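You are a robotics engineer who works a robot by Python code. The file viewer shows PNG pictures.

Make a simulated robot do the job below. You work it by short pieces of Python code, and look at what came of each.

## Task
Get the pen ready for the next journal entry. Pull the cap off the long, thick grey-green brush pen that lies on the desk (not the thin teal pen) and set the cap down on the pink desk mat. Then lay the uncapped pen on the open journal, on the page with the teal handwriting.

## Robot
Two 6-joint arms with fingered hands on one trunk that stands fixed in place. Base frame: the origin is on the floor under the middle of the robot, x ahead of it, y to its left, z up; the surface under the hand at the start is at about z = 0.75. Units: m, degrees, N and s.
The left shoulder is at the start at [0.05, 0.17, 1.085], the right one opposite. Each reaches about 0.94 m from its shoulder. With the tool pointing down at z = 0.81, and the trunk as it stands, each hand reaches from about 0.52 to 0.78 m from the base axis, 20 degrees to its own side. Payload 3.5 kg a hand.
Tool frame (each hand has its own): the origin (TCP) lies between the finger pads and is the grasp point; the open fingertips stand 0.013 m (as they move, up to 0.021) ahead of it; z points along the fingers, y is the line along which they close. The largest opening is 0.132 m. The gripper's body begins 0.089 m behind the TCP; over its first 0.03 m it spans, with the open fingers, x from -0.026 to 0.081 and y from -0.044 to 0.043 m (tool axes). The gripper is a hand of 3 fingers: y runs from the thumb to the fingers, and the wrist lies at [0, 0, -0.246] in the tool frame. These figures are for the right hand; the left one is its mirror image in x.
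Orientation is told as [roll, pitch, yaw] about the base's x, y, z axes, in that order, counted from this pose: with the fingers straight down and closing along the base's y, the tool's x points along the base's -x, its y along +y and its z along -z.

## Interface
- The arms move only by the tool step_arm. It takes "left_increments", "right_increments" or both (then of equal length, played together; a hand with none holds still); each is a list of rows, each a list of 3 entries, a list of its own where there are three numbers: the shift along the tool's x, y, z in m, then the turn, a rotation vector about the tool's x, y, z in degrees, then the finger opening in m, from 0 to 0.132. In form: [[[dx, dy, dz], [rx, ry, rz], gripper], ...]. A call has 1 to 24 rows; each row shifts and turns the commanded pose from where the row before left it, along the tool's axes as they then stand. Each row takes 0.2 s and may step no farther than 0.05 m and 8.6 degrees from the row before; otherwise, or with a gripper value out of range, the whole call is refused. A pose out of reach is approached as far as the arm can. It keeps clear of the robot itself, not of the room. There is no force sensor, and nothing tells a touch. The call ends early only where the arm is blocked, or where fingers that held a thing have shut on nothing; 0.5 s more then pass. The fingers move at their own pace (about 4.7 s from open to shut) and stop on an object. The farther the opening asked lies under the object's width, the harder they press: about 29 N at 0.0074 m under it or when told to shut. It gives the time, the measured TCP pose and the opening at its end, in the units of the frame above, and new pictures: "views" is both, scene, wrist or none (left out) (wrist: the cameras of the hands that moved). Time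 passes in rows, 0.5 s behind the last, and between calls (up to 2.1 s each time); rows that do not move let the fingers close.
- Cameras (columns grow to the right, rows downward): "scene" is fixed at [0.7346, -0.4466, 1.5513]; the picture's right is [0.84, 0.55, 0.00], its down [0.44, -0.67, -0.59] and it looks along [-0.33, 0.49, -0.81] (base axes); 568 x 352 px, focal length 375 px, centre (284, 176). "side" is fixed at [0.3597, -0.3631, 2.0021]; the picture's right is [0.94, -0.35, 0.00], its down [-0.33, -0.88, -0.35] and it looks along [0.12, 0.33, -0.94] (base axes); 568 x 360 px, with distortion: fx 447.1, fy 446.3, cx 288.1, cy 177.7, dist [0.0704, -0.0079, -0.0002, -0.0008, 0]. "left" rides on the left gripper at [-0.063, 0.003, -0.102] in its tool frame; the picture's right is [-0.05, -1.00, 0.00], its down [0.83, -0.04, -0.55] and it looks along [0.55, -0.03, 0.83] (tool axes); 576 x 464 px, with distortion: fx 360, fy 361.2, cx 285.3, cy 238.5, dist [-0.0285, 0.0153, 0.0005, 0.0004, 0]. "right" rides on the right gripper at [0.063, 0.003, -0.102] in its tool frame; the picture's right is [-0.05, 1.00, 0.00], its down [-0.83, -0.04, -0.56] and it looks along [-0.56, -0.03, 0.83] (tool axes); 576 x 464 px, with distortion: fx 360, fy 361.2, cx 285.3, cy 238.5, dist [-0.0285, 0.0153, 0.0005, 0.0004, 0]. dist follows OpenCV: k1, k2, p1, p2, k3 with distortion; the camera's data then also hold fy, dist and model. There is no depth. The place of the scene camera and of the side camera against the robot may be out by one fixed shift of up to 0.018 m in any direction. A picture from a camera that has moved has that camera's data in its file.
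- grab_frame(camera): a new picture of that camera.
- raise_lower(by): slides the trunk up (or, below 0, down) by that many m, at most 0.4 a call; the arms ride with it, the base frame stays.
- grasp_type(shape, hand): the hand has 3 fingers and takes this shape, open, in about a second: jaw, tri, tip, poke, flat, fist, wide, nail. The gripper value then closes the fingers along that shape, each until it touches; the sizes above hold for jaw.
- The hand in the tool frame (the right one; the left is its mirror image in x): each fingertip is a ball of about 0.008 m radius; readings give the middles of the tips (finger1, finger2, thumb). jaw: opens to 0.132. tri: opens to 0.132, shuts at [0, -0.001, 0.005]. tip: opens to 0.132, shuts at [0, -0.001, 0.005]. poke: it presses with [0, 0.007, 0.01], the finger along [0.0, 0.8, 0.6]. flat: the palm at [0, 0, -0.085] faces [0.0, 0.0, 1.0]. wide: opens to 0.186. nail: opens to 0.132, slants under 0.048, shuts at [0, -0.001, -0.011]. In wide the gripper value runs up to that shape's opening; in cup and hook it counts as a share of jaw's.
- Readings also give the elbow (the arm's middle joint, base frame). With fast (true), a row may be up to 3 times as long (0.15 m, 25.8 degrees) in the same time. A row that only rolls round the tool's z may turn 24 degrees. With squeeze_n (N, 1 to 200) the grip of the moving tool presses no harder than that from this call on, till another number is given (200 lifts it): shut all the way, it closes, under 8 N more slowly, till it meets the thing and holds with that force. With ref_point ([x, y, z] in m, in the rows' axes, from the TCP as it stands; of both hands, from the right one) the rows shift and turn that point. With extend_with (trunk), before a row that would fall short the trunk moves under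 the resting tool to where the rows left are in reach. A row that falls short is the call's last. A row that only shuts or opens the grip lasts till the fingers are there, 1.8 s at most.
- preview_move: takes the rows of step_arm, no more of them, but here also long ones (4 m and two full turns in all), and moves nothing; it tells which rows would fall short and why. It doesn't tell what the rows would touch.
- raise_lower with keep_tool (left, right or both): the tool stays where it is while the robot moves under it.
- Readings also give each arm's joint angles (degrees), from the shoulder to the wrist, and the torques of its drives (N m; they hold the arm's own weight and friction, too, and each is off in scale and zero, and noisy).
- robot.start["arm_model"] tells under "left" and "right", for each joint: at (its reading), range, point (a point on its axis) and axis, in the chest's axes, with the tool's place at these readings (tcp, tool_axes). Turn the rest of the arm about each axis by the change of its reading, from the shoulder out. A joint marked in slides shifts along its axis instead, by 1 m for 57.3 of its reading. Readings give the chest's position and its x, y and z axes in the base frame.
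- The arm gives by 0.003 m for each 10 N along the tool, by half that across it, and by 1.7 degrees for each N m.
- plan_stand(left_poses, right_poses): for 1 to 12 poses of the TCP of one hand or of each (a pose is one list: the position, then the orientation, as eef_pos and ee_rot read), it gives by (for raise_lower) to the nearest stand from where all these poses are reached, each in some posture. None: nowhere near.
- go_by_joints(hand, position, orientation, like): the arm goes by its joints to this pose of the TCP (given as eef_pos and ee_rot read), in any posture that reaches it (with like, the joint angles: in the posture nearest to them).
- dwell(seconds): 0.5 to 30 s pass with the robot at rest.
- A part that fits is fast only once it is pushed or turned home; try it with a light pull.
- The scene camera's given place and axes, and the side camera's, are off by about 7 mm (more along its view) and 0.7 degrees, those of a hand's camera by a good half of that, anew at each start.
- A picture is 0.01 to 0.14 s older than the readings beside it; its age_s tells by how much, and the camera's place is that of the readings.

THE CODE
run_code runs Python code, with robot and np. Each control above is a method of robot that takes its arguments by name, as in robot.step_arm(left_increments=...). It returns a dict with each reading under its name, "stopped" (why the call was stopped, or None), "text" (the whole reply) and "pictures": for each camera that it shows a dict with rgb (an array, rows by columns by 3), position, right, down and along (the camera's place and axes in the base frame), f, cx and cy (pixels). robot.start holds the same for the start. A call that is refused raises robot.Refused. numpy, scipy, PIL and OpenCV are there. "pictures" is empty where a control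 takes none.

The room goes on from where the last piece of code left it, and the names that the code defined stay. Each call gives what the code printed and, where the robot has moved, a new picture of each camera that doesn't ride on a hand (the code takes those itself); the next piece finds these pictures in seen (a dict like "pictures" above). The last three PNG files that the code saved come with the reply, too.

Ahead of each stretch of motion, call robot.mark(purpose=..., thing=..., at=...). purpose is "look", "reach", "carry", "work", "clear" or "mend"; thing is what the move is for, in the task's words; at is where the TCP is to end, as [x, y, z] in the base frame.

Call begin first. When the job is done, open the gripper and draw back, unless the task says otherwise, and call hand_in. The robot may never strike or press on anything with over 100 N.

Request:
begin()

```text
The code runs in /workdir/runs/start0.
clock: 0.0
left_eef_pos: [0.5599, 0.3694, 1.0425]
left_ee_rot: [0.0, 0.1, 0.0]
left_finger_gap: 0.1319
left_shape: jaw
left_fingertips: [[-0.0119, 0.0744, 0.0055], [0.0122, 0.0734, 0.0049], [0.0006, -0.0741, 0.0035]]
left_joint angles: [21.3, 110.5, 0.0, 9.4, 0.0, -110.5, 68.7]
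left_joint torques: [0.13, 12.29, 0.15, 8.23, 0.01, 0.0, 0.15]
left_elbow: [0.4713, 0.3339, 1.2554]
right_eef_pos: [0.5933, -0.1794, 1.0034]
right_ee_rot: [0.1, 0.1, -0.1]
right_finger_gap: 0.1319
right_shape: jaw
right_fingertips: [[0.0116, 0.0743, 0.0049], [-0.0115, 0.0744, 0.0041], [0.0005, -0.0749, 0.0044]]
right_joint angles: [1.0, 106.9, 0.0, 8.4, 0.0, -106.9, -90.9]
right_joint torques: [-1.64, 12.79, -0.86, 5.68, 0.2, -0.1, 0.23]
right_elbow: [0.4977, -0.1788, 1.2211]
trunk travel left (down, up): [-0.57, 0.14]
chest position: [0.0016, -0.0004, 1.0843]
chest axes: [[1.0, -0.0004, -0.001], [0.0004, 1.0, -0.0002], [0.001, 0.0002, 1.0]]
at 0 s; pictures: scene, side
```

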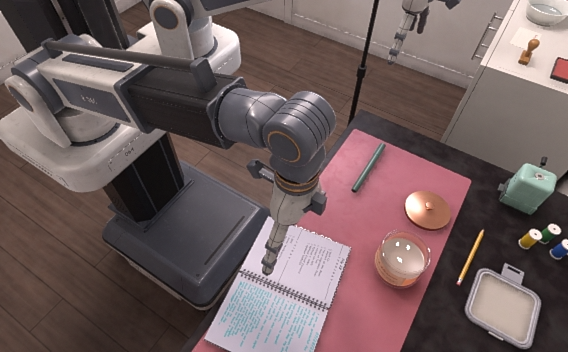

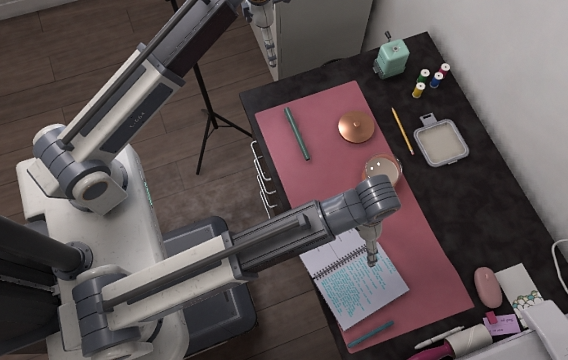

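```python
from PIL import Image
import cv2, os
print(robot.start.keys())
print(robot.start['arm_model'])
P={}
for c in ['scene','side','left','right']:
    r=robot.grab_frame(camera=c)
    p=r['pictures'][c]; P[c]=p
    print(c,{k:v for k,v in p.items() if k!='rgb'})
def save(p,name,box=None,s=2):
    im=Image.fromarray(np.asarray(p['rgb']).astype(np.uint8))
    if box: im=im.crop(box)
    im=im.resize((int(im.width*s),int(im.height*s)),Image.BICUBIC); im.save(name)
save(P['side'],'side.png',s=2.5)
save(P['left'],'left.png');save(P['right'],'right.png')
print(os.getcwd())
```

```text
dict_keys(['stopped', 'text', 'clock', 'left_eef_pos', 'left_ee_rot', 'left_finger_gap', 'left_shape', 'left_fingertips', 'left_joint angles', 'left_joint torques', 'left_elbow', 'right_eef_pos', 'right_ee_rot', 'right_finger_gap', 'right_shape', 'right_fingertips', 'right_joint angles', 'right_joint torques', 'right_elbow', 'trunk travel left (down, up)', 'chest position', 'chest axes', 'pictures', 'arm_model'])
{'left': {'at': [21.3, 110.52, 0.0, 9.36, 0.0, -110.51, 68.67], 'range': [[-107.0, 107.0], [38.0, 138.0], [0.0, 0.0], [0.0, 16.0], [-164.0, 164.0], [-115.0, 115.0], [-172.0, 172.0]], 'point': [[0.0491, 0.1698, -0.1292], [0.0489, 0.1697, 0.0008], [0.3106, 0.2718, 0.1063], [0.4706, 0.3342, 0.1707], [0.4706, 0.3342, 0.1707], [0.5578, 0.3682, 0.2059], [0.5579, 0.3682, 0.1409]], 'axis': [[-0.001, -0.0002, 1.0], [0.3633, -0.9317, 0.0001], [0.0, 0.0, 0.0], [0.8722, 0.3402, 0.3514], [-0.8722, -0.3402, -0.3514], [0.3633, -0.9317, 0.0001], [-0.001, -0.0003, 1.0]], 'slides': [False, False, False, True, False, False, False], 'tcp': [0.558, 0.3683, -0.0405], 'tool_axes': [[-1.0, 0.0004, -0.001], [0.0004, 1.0, 0.0003], [0.001, 0.0003, -1.0]]}, 'right': {'at': [0.95, 106.93, 0.0, 8.42, 0.0, -106.93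, -90.93], 'range': [[-107.0, 107.0], [38.0, 138.0], [0.0, 0.0], [0.0, 16.0], [-164.0, 164.0], [-115.0, 115.0], [-172.0, 172.0]], 'point': [[0.0491, -0.1702, -0.1292], [0.0489, -0.1703, 0.0008], [0.3358, -0.1751, 0.0884], [0.4954, -0.1777, 0.1372], [0.4954, -0.1777, 0.1372], [0.591, -0.1793, 0.1664], [0.5911, -0.1793, 0.1014]], 'axis': [[0.001, 0.0002, -1.0], [-0.0166, -0.9999, -0.0003], [0.0, 0.0, 0.0], [0.9562, -0.016, 0.2922], [0.9562, -0.016, 0.2922], [-0.0166, -0.9999, -0.0002], [0.001, 0.0002, -1.0]], 'slides': [False, False, False, True, False, False, False], 'tcp': [0.5912, -0.1793, -0.0799], 'tool_axes': [[-1.0, 0.0004, -0.001], [0.0004, 1.0, 0.0002], [0.001, 0.0002, -1.0]]}}
scene {'position': array([ 0.7346, -0.4466,  1.5513]), 'right': array([0.8353, 0.5498, 0.    ]), 'down': array([ 0.4435, -0.6737, -0.5912]), 'along': array([-0.3251,  0.4938, -0.8065]), 'f': 374.7, 'cx': 284.0, 'cy': 176.0, 'age_s': 0.033}
side {'position': array([ 0.3597, -0.3631,  2.0021]), 'right': array([ 0.9365, -0.3508,  0.    ]), 'down': array([-0.328 , -0.8756, -0.3545]), 'along': array([ 0.1244,  0.332 , -0.935 ]), 'f': 447.1, 'cx': 288.1, 'cy': 177.7, 'fy': 446.3, 'dist': array([ 0.0704, -0.0079, -0.0002, -0.0008,  0.    ]), 'model': 'radial', 'age_s': 0.052}
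left {'position': array([0.6238, 0.3712, 1.1433]), 'right': array([ 4.950e-02, -9.988e-01,  6.000e-04]), 'down': array([-0.8305, -0.0408,  0.5555]), 'along': array([-0.5548, -0.028 , -0.8315]), 'f': 360.0, 'cx': 285.3, 'cy': 238.5, 'fy': 361.2, 'dist': array([-0.0285,  0.0153,  0.0005,  0.0004,  0.    ]), 'model': 'radial', 'age_s': 0.031}
right {'position': array([ 0.5294, -0.1771,  1.1041]), 'right': array([ 0.0527,  0.9986, -0.0011]), 'down': array([ 0.8306, -0.0433,  0.5552]), 'along': array([ 0.5544, -0.0302, -0.8318]), 'f': 360.0, 'cx': 285.3, 'cy': 238.5, 'fy': 361.2, 'dist': array([-0.0285,  0.0153,  0.0005,  0.0004,  0.    ]), 'model': 'radial', 'age_s': 0.04}
/workdir/runs/start0
at 0 s; pictures: side.png, left.png, right.png
```

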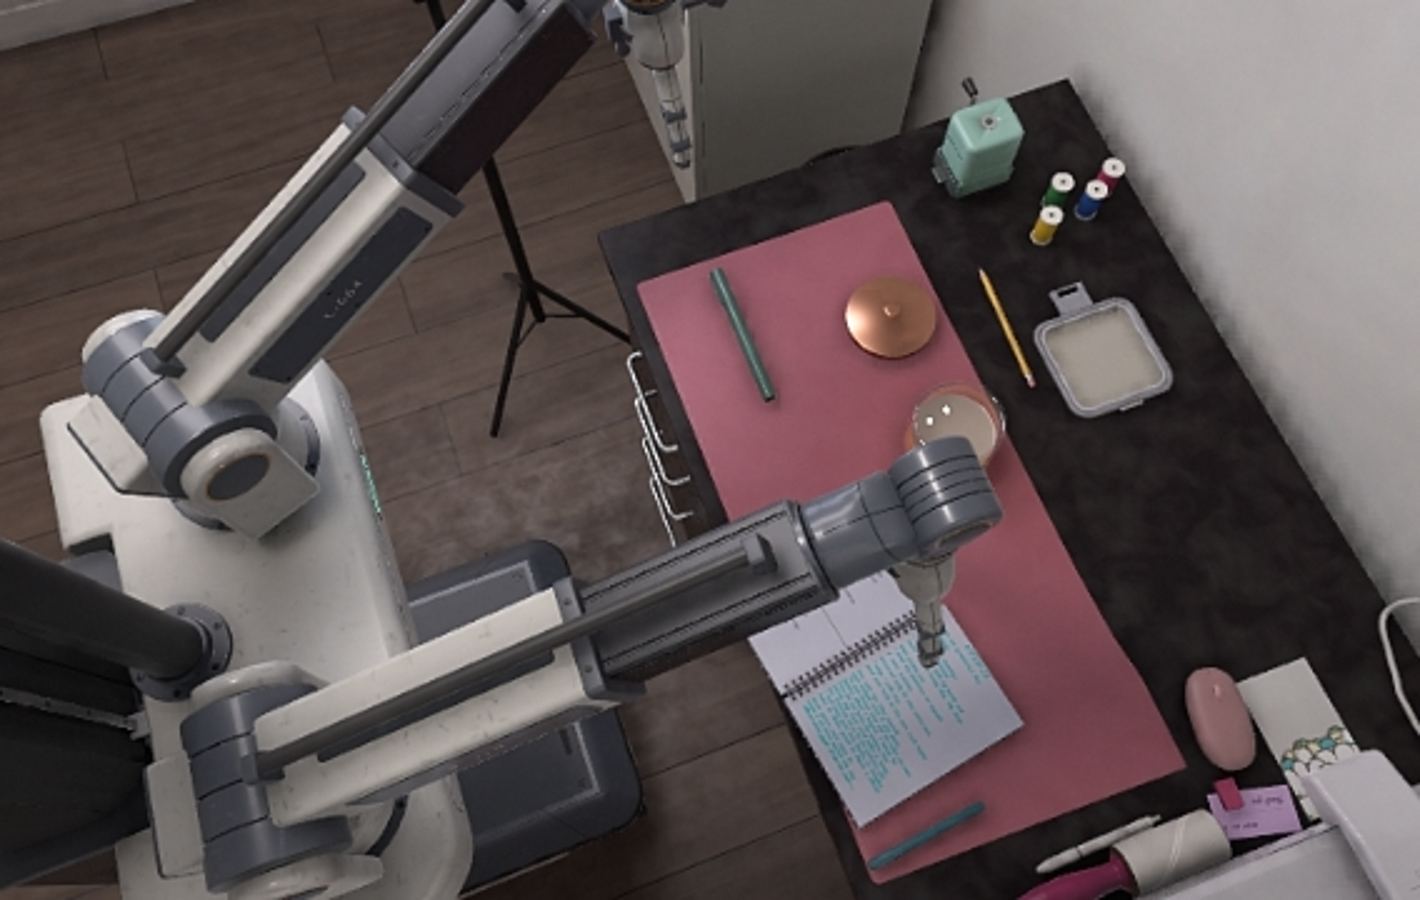

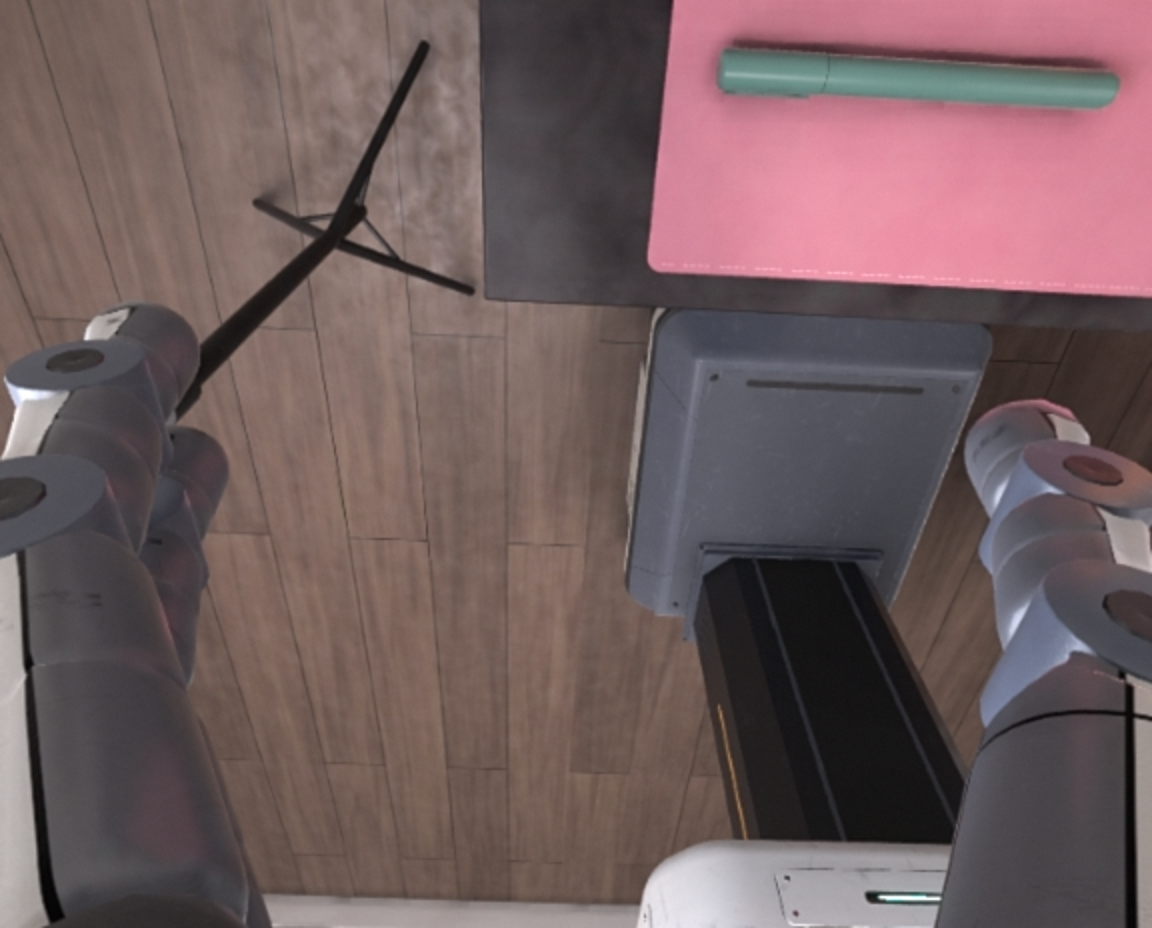

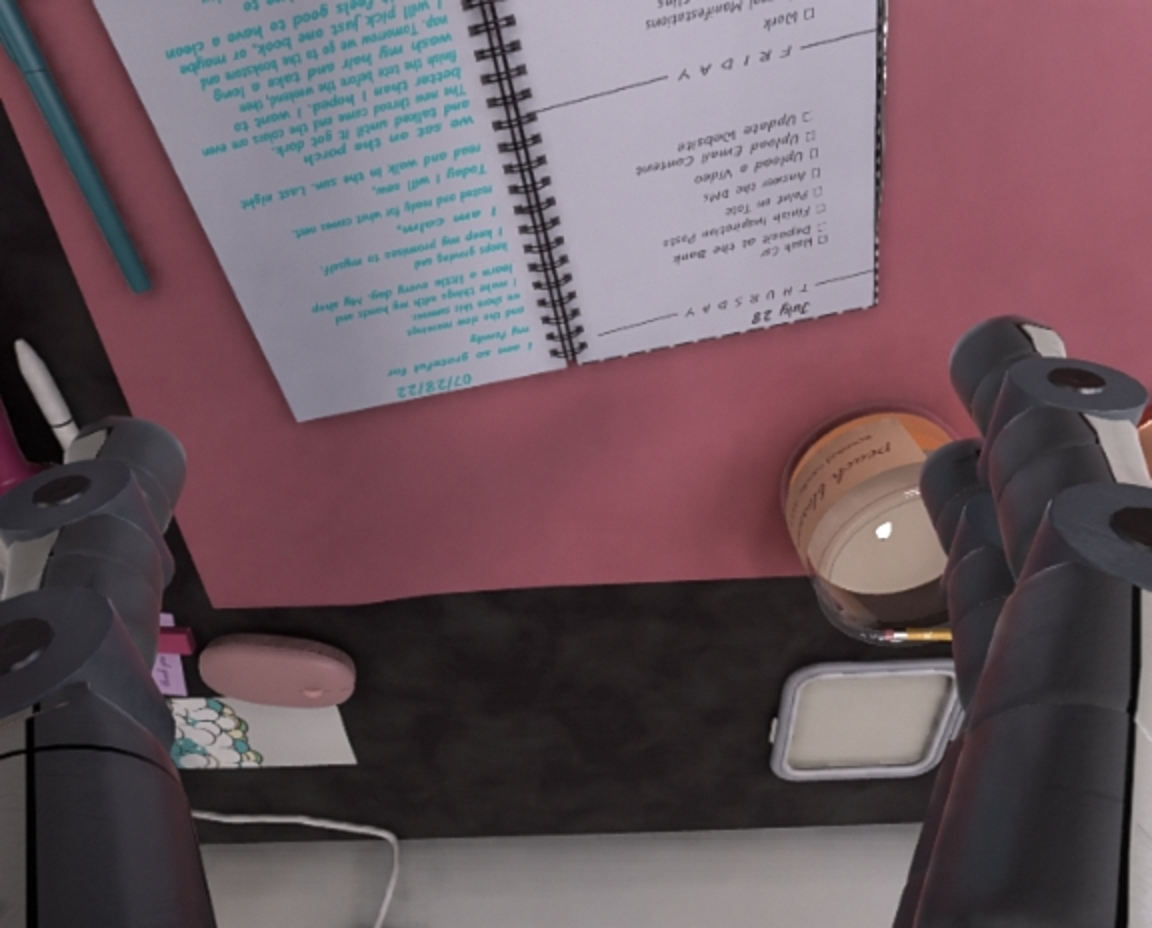

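```python
save(P['left'],'a.png',box=(340,0,576,80),s=6)
save(P['scene'],'b.png',box=(330,125,410,205),s=10)
save(P['side'],'c.png',box=(260,95,340,175),s=10)
```

```text
at 0 s; pictures: a.png, b.png, c.png
```

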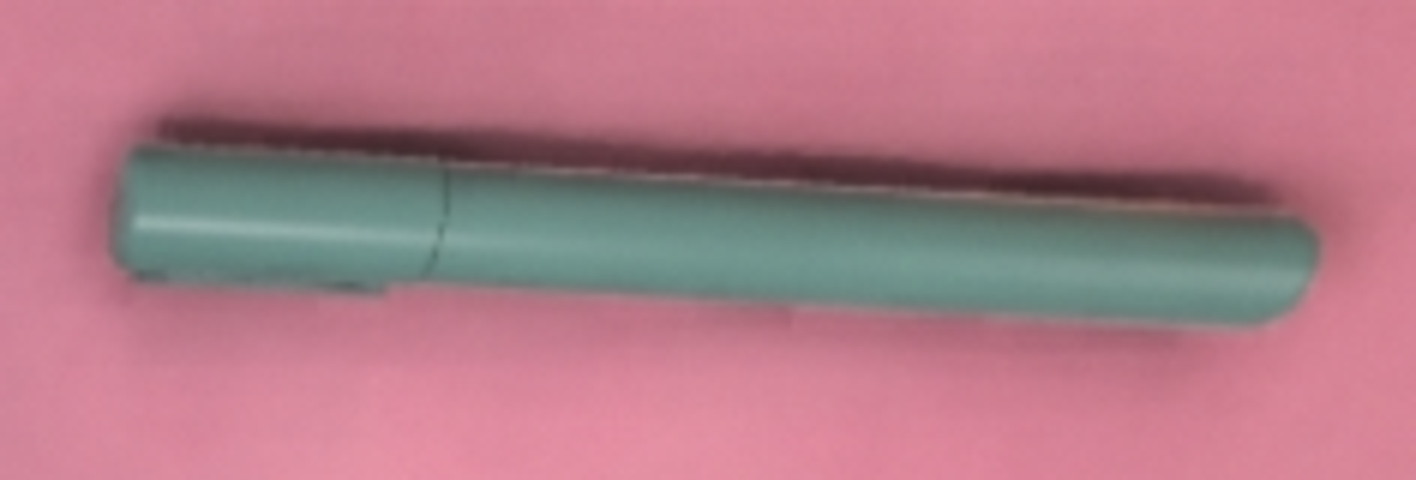

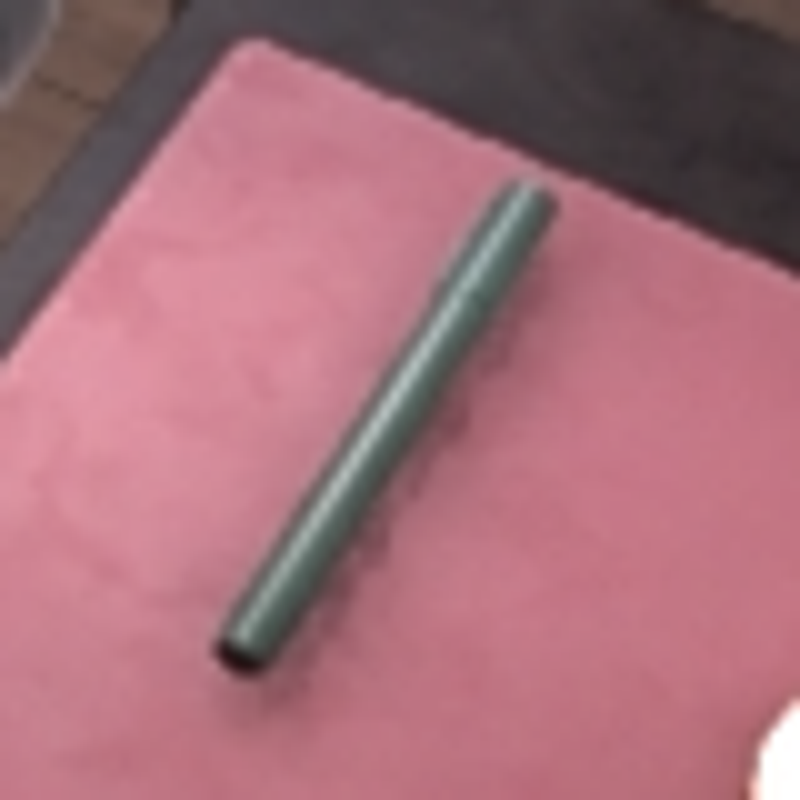

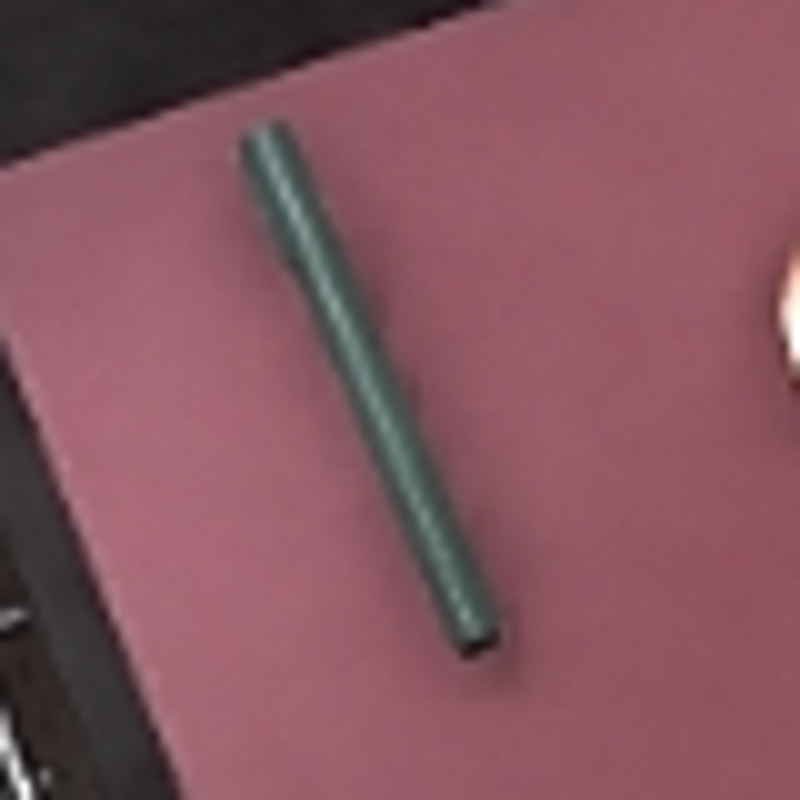

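```python
from scipy.spatial.transform import Rotation as Rot
np.set_printoptions(precision=4,suppress=True,linewidth=150)
def K(p): return np.array([[p['f'],0,p['cx']],[0,p.get('fy',p['f']),p['cy']],[0,0,1.]])
def D(p): return np.array(p.get('dist',np.zeros(5)),float)
def RC(p): return np.array([p['right'],p['down'],p['along']]).T
def ray(p,uv):
    n=cv2.undistortPoints(np.array([[uv]],float),K(p),D(p))[0,0]
    d=RC(p)@np.array([n[0],n[1],1]); return np.array(p['position']),d/np.linalg.norm(d)
def onz(p,uv,z):
    o,d=ray(p,uv); return o+d*(z-o[2])/d[2]
def proj(p,X):
    X=np.atleast_2d(np.array(X,float)); c=(X-np.array(p['position']))@RC(p)
    return cv2.projectPoints(c,np.zeros(3),np.zeros(3),K(p),D(p))[0][:,0]
def tri(*pu):
    A=np.zeros((3,3));b=np.zeros(3);rs=[ray(p,u) for p,u in pu]
    for o,d in rs:
        M=np.eye(3)-np.outer(d,d);A+=M;b+=M@o
    X=np.linalg.solve(A,b)
    return X,[round(float(np.linalg.norm(np.cross(X-o,d))),4) for o,d in rs]
def z2(uv,box,s): return (box[0]+uv[0]/s-.5,box[1]+uv[1]/s-.5)
L,S,Sd,Rr=P['left'],P['scene'],P['side'],P['right']
capend=[(L,z2((122,208),(340,0),6)),(S,z2((535,192),(330,125),10)),(Sd,z2((264,130),(260,95),10))]
tail=[(L,z2((1285,270),(340,0),6)),(S,z2((240,655),(330,125),10)),(Sd,z2((477,642),(260,95),10))]
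for n,o in [('cap',capend),('tail',tail)]:
    print(n,tri(*o))
    for p,u in o: print('  ',onz(p,u,.762))
print('seam',onz(L,z2((440,222),(340,0),6),.769))
print('matcorner',tri((L,(324,135)),(S,z2((248,33),(330,125),10)),(Sd,(637/2.5-.5,283/2.5-.5))))
print('deskcorner',tri((L,(242,149)),(S,(358,110)),(Sd,(599/2.5-.5,232/2.5-.5))))
print('mat far right',tri((Rr,(107,303.5)),(Sd,(1186/2.5-.5,767/2.5-.5))))
print('page far right',tri((Rr,(149,210.5)),(Sd,(1023/2.5-.5,724/2.5-.5))))
print('page far left',tri((Rr,(437,152)),(S,(350,248))))
print('spiral far',tri((Rr,(286,181)),(S,(328,309))))
for u in [(1023,724),(860,826),(785,697)]: print(onz(Sd,(u[0]/2.5-.5,u[1]/2.5-.5),.762))
for u in [(149,210.5),(283,183),(47,0),(232,0)]: print(onz(Rr,u,.762))
# width
for a,b in [((300,152),(292,276)),((700,178),(690,297)),((1200,208),(1190,322))]:
    o,d1=ray(L,z2(a,(340,0),6));o,d2=ray(L,z2(b,(340,0),6))
    print(onz(L,z2(a,(340,0),6),.762),onz(L,z2(b,(340,0),6),.762))
```

```text
cap (array([0.5952, 0.2979, 0.7548]), [0.005, 0.0137, 0.0094])
   [0.6005 0.3004 0.762 ]
   [0.5856 0.2817 0.762 ]
   [0.6013 0.3014 0.762 ]
tail (array([0.5963, 0.11  , 0.7549]), [0.0052, 0.012, 0.0082])
   [0.6019 0.1156 0.762 ]
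   [0.5883 0.0969 0.762 ]
   [0.6001 0.1145 0.762 ]
seam [0.6016 0.2528 0.769 ]
matcorner (array([0.4953, 0.3201, 0.7434]), [0.0031, 0.0138, 0.0114])
deskcorner (array([0.4701, 0.4124, 0.7306]), [0.0037, 0.0199, 0.0167])
mat far right (array([ 0.8596, -0.4363,  0.7501]), [0.0015, 0.0015])
page far right (array([ 0.716 , -0.3375,  0.7585]), [0.001, 0.001])
page far left (array([ 0.6568, -0.0465,  0.7707]), [0.008, 0.008])
spiral far (array([ 0.6839, -0.191 ,  0.7576]), [0.0071, 0.0071])
[ 0.7159 -0.3371  0.762 ]
[ 0.5109 -0.3716  0.762 ]
[ 0.4865 -0.222   0.762 ]
[ 0.7131 -0.3361  0.762 ]
[ 0.6884 -0.1883  0.762 ]
[ 0.5186 -0.3682  0.762 ]
[ 0.5271 -0.22    0.762 ]
[0.6094 0.2744 0.762 ] [0.5926 0.2721 0.762 ]
[0.6093 0.2119 0.762 ] [0.5931 0.2084 0.762 ]
[0.6096 0.1328 0.762 ] [0.594  0.1274 0.762 ]
at 0 s; pictures: none, as the robot has not moved
```

```python
from PIL import ImageDraw
def savem(p,name,pts,box=None,s=2):
    im=Image.fromarray(np.asarray(p['rgb']).astype(np.uint8))
    if box is None: box=(0,0,im.width,im.height)
    im=im.crop(box); im=im.resize((int(im.width*s),int(im.height*s)),Image.BICUBIC)
    d=ImageDraw.Draw(im)
    for i,u in enumerate(proj(p,pts)):
        x,y=(u[0]+.5-box[0])*s,(u[1]+.5-box[1])*s
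        d.ellipse([x-3,y-3,x+3,y+3],outline=(255,255,0)); d.text((x+5,y),str(i),fill=(255,255,0))
    im.save(name)
t=np.array(robot.start['right_eef_pos'])
pts=[t,Rr['position'],t+[0,0,.246],t+[0,0,.089],t+[0,-.05,.246],t+[0,.05,.246]]
savem(S,'a.png',pts,box=(200,70,380,300),s=5)
savem(Sd,'b.png',pts,box=(290,150,430,290),s=7)
t=np.array(robot.start['left_eef_pos'])
savem(S,'c.png',[t,L['position']],box=(360,0,480,90),s=8)
```

```text
at 0 s; pictures: a.png, b.png, c.png
```

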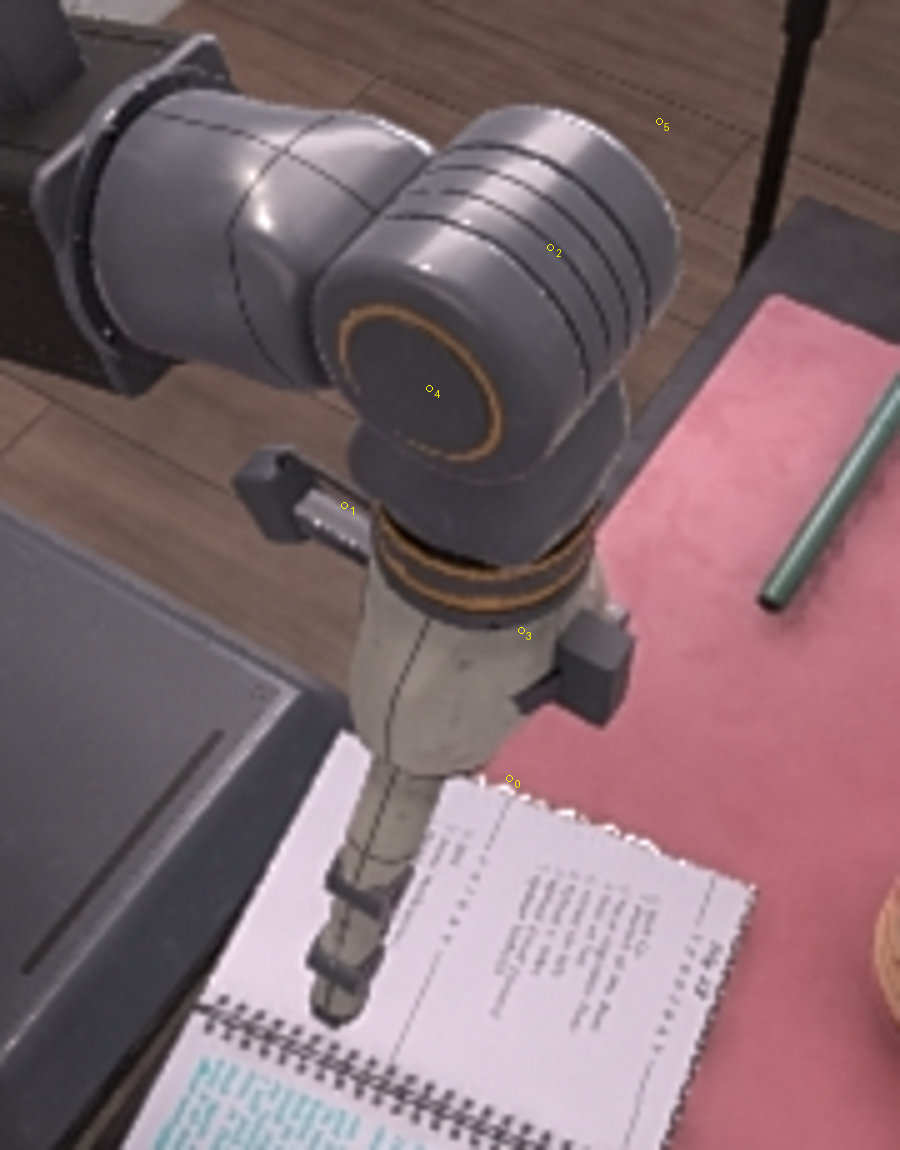

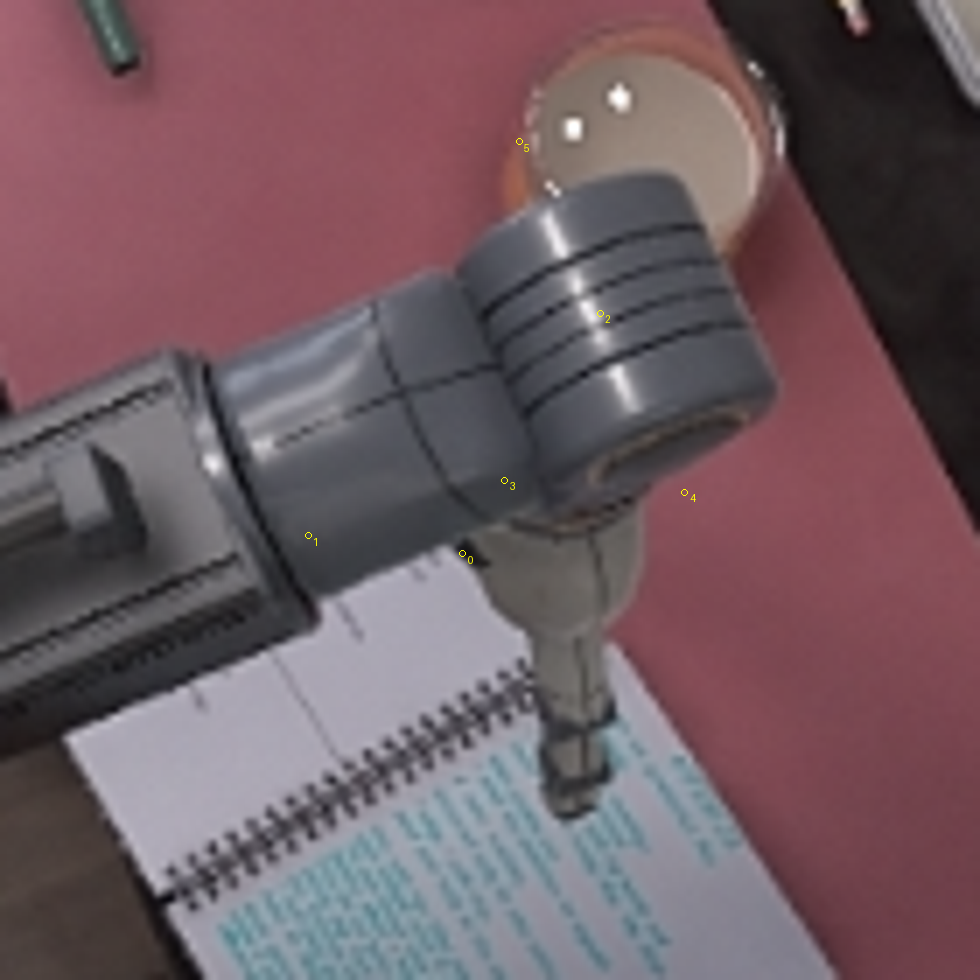

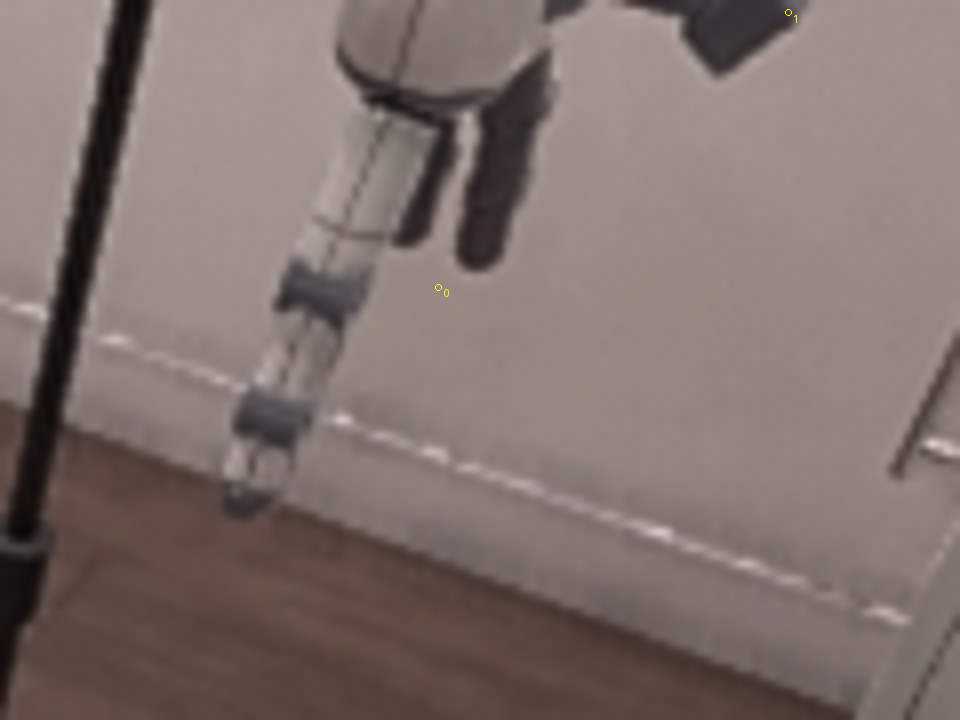

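```python
R0=np.diag([-1.,1,-1])
def RT(rpy): return Rot.from_euler('xyz',rpy,degrees=True).as_matrix()@R0
def RPY(R): return Rot.from_matrix(R@R0.T).as_euler('xyz',degrees=True)
def pose(r,h): return np.array(r[h+'_eef_pos']),RT(r[h+'_ee_rot'])
def rows_from(p0,R_0,poses,grips):
    rows=[];p,R=p0,R_0
    for (q,Q),g in zip(poses,grips):
        rows.append([(R.T@(q-p)).tolist(),Rot.from_matrix(R.T@Q).as_rotvec(degrees=True).tolist(),float(g)]);p,R=q,Q
    return rows
def ss(t): t=np.clip(t,0,1); return t*t*(3-2*t)
def slerp(A,B,s): return A@Rot.from_rotvec(Rot.from_matrix(A.T@B).as_rotvec()*s).as_matrix()
def bez(ps,s):
    ps=[np.array(p,float) for p in ps]
    while len(ps)>1: ps=[a*(1-s)+b*s for a,b in zip(ps[:-1],ps[1:])]
    return ps[0]
def path(p0,A,pts,B,n): return [(bez([p0]+list(pts),ss((i+1)/n)),slerp(A,B,ss((i+1)/n))) for i in range(n)]
st=robot.start
pl,Rl=pose(st,'left');pr,Rr0=pose(st,'right')
G=RT([0,0,90])
for yr in (0.155,0.165):
    lr=rows_from(pl,Rl,[(np.array([.601,.285,.85]),G),(np.array([.601,.277,.768]),G),(np.array([.601,.277,.80]),G)],[.04]*3)
    rr=rows_from(pr,Rr0,[(np.array([.601,.15,.85]),G),(np.array([.601,yr,.768]),G),(np.array([.601,yr,.80]),G)],[.04]*3)
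    print(robot.preview_move(left_increments=lr,right_increments=rr)['text'])
print(robot.plan_stand(left_poses=[[.601,.277,.768,0,0,90]],right_poses=[[.601,.155,.768,0,0,90],[.57,-.285,.775,0,0,10]])['text'])
```

```text
every row is in reach
left fingertips at the last pose, as now bent (base frame): [[0.527, 0.288, 0.796], [0.527, 0.264, 0.796], [0.676, 0.276, 0.797]]
right fingertips at the last pose, as now bent (base frame): [[0.526, 0.143, 0.795], [0.526, 0.167, 0.795], [0.675, 0.155, 0.796]]
every row is in reach
left fingertips at the last pose, as now bent (base frame): [[0.527, 0.288, 0.796], [0.527, 0.264, 0.796], [0.676, 0.276, 0.797]]
right fingertips at the last pose, as now bent (base frame): [[0.526, 0.153, 0.795], [0.526, 0.177, 0.795], [0.675, 0.165, 0.796]]
by: -0.1
at 0 s; pictures: scene, side
```

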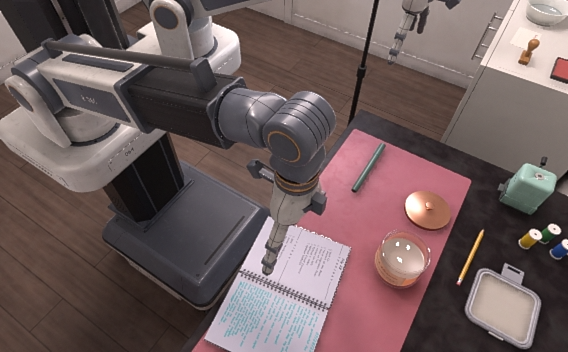

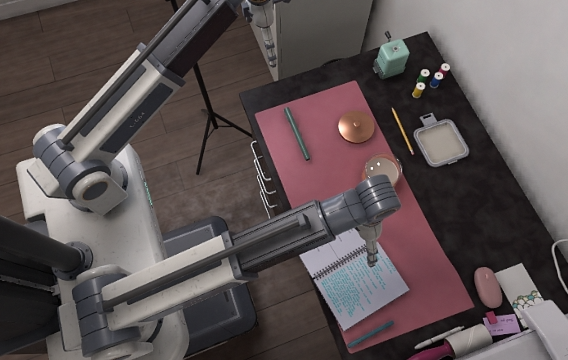

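```python
for kw in [dict(left_poses=[[.601,.277,.768,0,0,90]]),dict(left_poses=[[.601,.277,.768,0,0,-90]]),dict(left_poses=[[.601,.277,.768,0,0,85]]),dict(right_poses=[[.601,.155,.768,0,0,90]]),dict(right_poses=[[.57,-.285,.775,0,0,10]])]:
    print(kw,robot.plan_stand(**kw)['text'])
rr=rows_from(pr,Rr0,[(np.array([.601,.15,.85]),G),(np.array([.601,.155,.765]),G),(np.array([.601,.08,.80]),G),(np.array([.58,-.1,.85]),RT([0,0,50])),(np.array([.56,-.285,.77]),RT([0,0,10]))],[.04]*5)
print(robot.preview_move(right_increments=rr)['text'])
lr=rows_from(pl,Rl,[(np.array([.601,.285,.85]),G),(np.array([.601,.272,.765]),RT([0,0,91])),(np.array([.601,.24,.765]),RT([0,0,88]))],[.04]*3)
print(robot.preview_move(left_increments=lr)['text'])
print('candle',tri((Rr,(443,265)),(Sd,(957/2.5,428/2.5))), onz(Sd,(957/2.5,428/2.5),.83))
print('lid',onz(Sd,(890/2.5,318/2.5),.765),onz(Sd,(846/2.5,330/2.5),.76))
```

```text
{'left_poses': [[0.601, 0.277, 0.768, 0, 0, 90]]} by: 0.0
{'left_poses': [[0.601, 0.277, 0.768, 0, 0, -90]]} by: 0.0
{'left_poses': [[0.601, 0.277, 0.768, 0, 0, 85]]} by: 0.0
{'right_poses': [[0.601, 0.155, 0.768, 0, 0, 90]]} by: 0.0
{'right_poses': [[0.57, -0.285, 0.775, 0, 0, 10]]} by: 0.0
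every row is in reach
right fingertips at the last pose, as now bent (base frame): [[0.535, -0.214, 0.765], [0.558, -0.21, 0.765], [0.573, -0.359, 0.767]]
every row is in reach
left fingertips at the last pose, as now bent (base frame): [[0.527, 0.254, 0.761], [0.526, 0.23, 0.761], [0.675, 0.236, 0.762]]
candle (array([ 0.7901, -0.0092,  0.7803]), [0.0018, 0.0018]) [ 0.7719 -0.022   0.83  ]
lid [0.779 0.159 0.765] [0.7234 0.165  0.76  ]
at 0 s; pictures: scene, side
```

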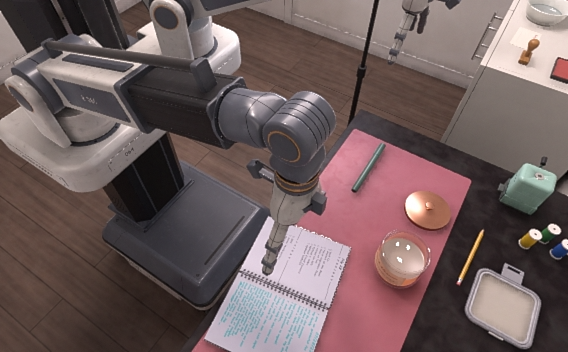

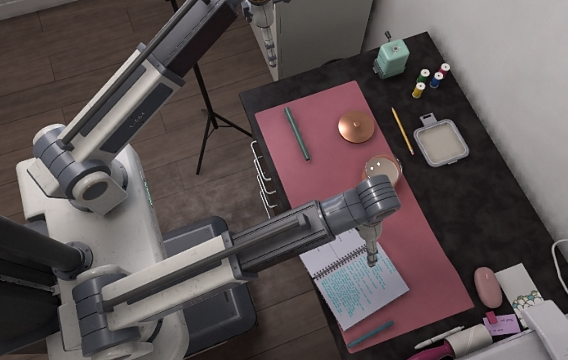

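```python
print(robot.plan_stand(left_poses=[[.601,.277,.768,0,0,90]],right_poses=[[.601,.155,.768,0,0,90]])['text'])
n=18
Lp=path(pl,Rl,[[.601,.285,.93],[.601,.281,.825]],G,n)
Rp=path(pr,Rr0,[[.601,.13,.95],[.601,.150,.825]],G,n)
gr=[max(.04,.132-.0057*(i+1)) for i in range(n)]
lr=rows_from(pl,Rl,Lp,gr);rr=rows_from(pr,Rr0,Rp,gr)
print(max(np.linalg.norm(r[0]) for r in rr+lr),max(np.linalg.norm(r[1]) for r in rr+lr))
pv=robot.preview_move(left_increments=lr,right_increments=rr)['text'];print(pv)
if pv.startswith('every row'):
    robot.mark(purpose='reach',thing='grey-green brush pen (barrel with the right hand, cap with the left)',at=[.601,.155,.768])
    r1=robot.step_arm(left_increments=lr,right_increments=rr,views='wrist');print(r1['text'])
    cmd={'left':Lp[-1],'right':Rp[-1]}
    save(r1['pictures']['left'],'left.png');save(r1['pictures']['right'],'right.png')
```

```text
by: -0.1
0.03617903771380867 7.477449314162744
every row is in reach
left fingertips at the last pose, as now bent (base frame): [[0.527, 0.292, 0.82], [0.527, 0.268, 0.82], [0.676, 0.28, 0.822]]
right fingertips at the last pose, as now bent (base frame): [[0.526, 0.138, 0.82], [0.526, 0.162, 0.82], [0.675, 0.15, 0.821]]
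clock: 4.8
left_eef_pos: [0.6001, 0.2815, 0.825]
left_ee_rot: [0.0, 0.0, 89.9]
left_finger_gap: 0.0384
left_shape: jaw
left_fingertips: [[-0.0122, 0.0269, 0.0055], [0.0116, 0.0275, 0.0062], [0.0003, -0.0296, 0.0041]]
left_joint angles: [11.3, 88.8, 0.0, 8.0, 0.0, -88.7, 168.6]
left_joint torques: [0.28, 12.91, 0.9, -0.66, -0.02, 0.0, 0.17]
left_elbow: [0.498, 0.2585, 1.0718]
right_eef_pos: [0.5991, 0.1498, 0.8243]
right_ee_rot: [0.1, 0.1, 89.9]
right_finger_gap: 0.0403
right_shape: jaw
right_fingertips: [[0.0122, 0.028, 0.0059], [-0.0122, 0.0279, 0.0061], [0.0006, -0.0291, 0.0044]]
right_joint angles: [-30.2, 88.9, 0.0, 12.3, -0.1, -89.0, -149.7]
right_joint torques: [-1.49, 15.09, -0.88, -0.9, 0.19, -0.15, 0.23]
right_elbow: [0.5114, 0.0979, 1.073]
left joints allow a turn about the tool's z of: [340.0, 0.0]
right joints allow a turn about the tool's z of: [320.0, -20.0]
trunk travel left (down, up): [-0.57, 0.14]
chest position: [0.0016, -0.0001, 1.0843]
chest axes: [[1.0, 0.0, -0.001], [0.0, 1.0, -0.0005], [0.001, 0.0005, 1.0]]
at 5 s; pictures: scene, side, left.png, right.png
```

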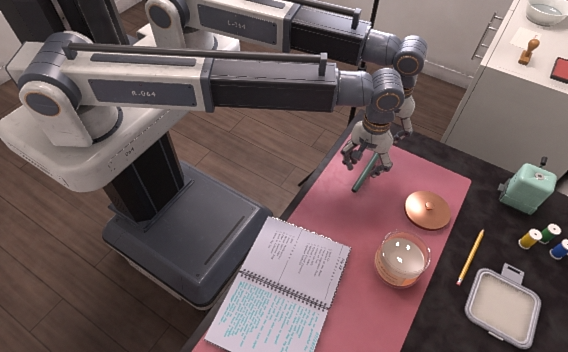

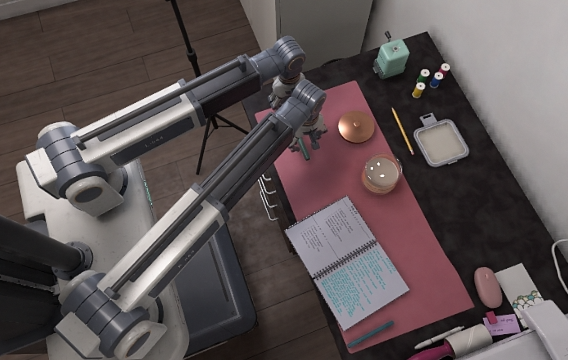

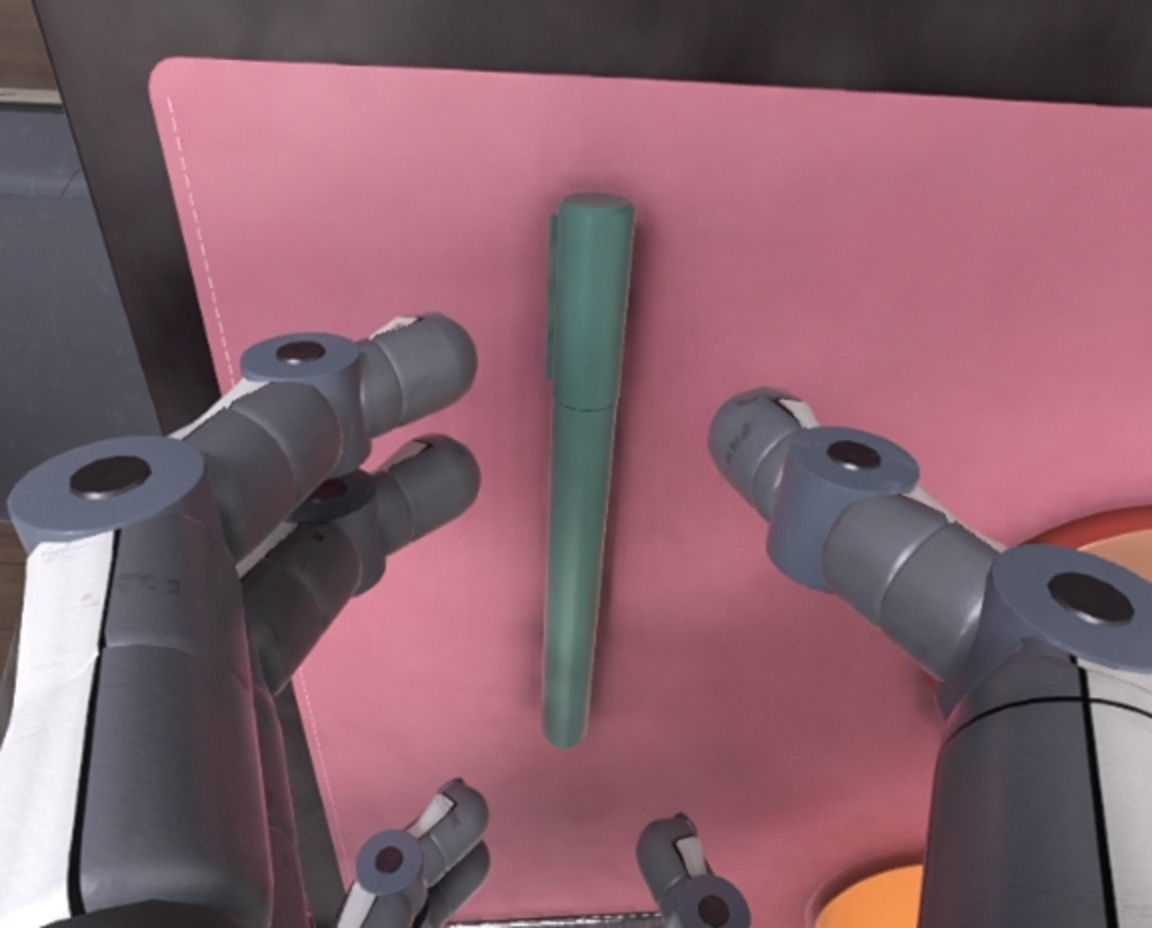

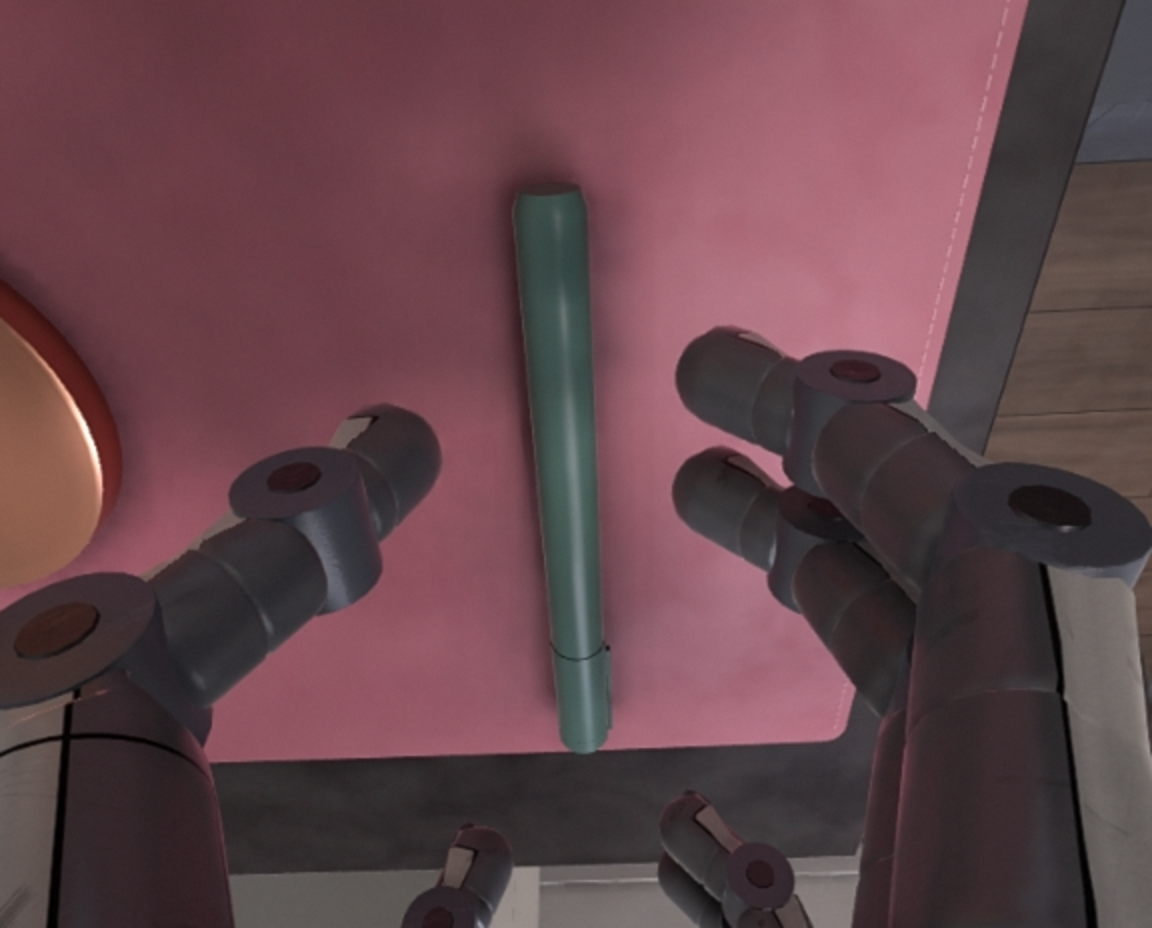

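```python
L1,R1=r1['pictures']['left'],r1['pictures']['right']
def tips(r,h):
    p,R=pose(r,h); return p+np.array(r[h+'_fingertips'])@R.T
def circ(p,c,rad,n=40):
    d=c-np.array(p['position']);d/=np.linalg.norm(d);a=np.cross(d,[1,0,0]);a/=np.linalg.norm(a);b=np.cross(d,a)
    return np.array([c+rad*(np.cos(t)*a+np.sin(t)*b) for t in np.linspace(0,2*np.pi,n)])
def savel(p,name,lines,box=None,s=2,gain=1):
    im=Image.fromarray(np.clip(np.asarray(p['rgb']).astype(float)*gain,0,255).astype(np.uint8))
    if box is None: box=(0,0,im.width,im.height)
    im=im.crop(box); im=im.resize((int(im.width*s),int(im.height*s)),Image.BICUBIC)
    d=ImageDraw.Draw(im)
    for l in lines:
        u=(proj(p,l)+.5-np.array(box[:2]))*s
        d.line([tuple(x) for x in u],fill=(255,255,0))
    im.save(name)
T=np.vstack([tips(r1,'left'),tips(r1,'right')]);print(T)
savel(L1,'left.png',[circ(L1,c,.008) for c in T],box=(150,80,430,464),s=3.5)
savel(R1,'right.png',[circ(R1,c,.008) for c in T],box=(150,80,430,464),s=3.5,gain=1.5)
h=lambda u:(u[0]/2-.5,u[1]/2-.5)
print('seam top',tri((L1,h((584,410))),(R1,h((578,658)))))
print('seam -x',tri((L1,h((553,401))),(R1,h((606,648)))))
print('seam +x',tri((L1,h((617,403))),(R1,h((551,650)))))
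print('mat corner',tri((L1,h((157,65))),(R1,h((842,735))),(L,h((652,268)))))
```

```text
[[0.5732 0.2937 0.8195]
 [0.5726 0.2699 0.8188]
 [0.6297 0.2811 0.8209]
 [0.5711 0.1376 0.8185]
 [0.5712 0.162  0.8182]
 [0.6282 0.1491 0.8199]]
seam top (array([0.6037, 0.2581, 0.7683]), [0.0007, 0.0007])
seam -x (array([0.5953, 0.2581, 0.7645]), [0.0013, 0.0013])
seam +x (array([0.6123, 0.2583, 0.7643]), [0.0006, 0.0006])
mat corner (array([0.5051, 0.3242, 0.7512]), [0.0046, 0.0009, 0.0042])
at 5 s; pictures: left.png, right.png
```

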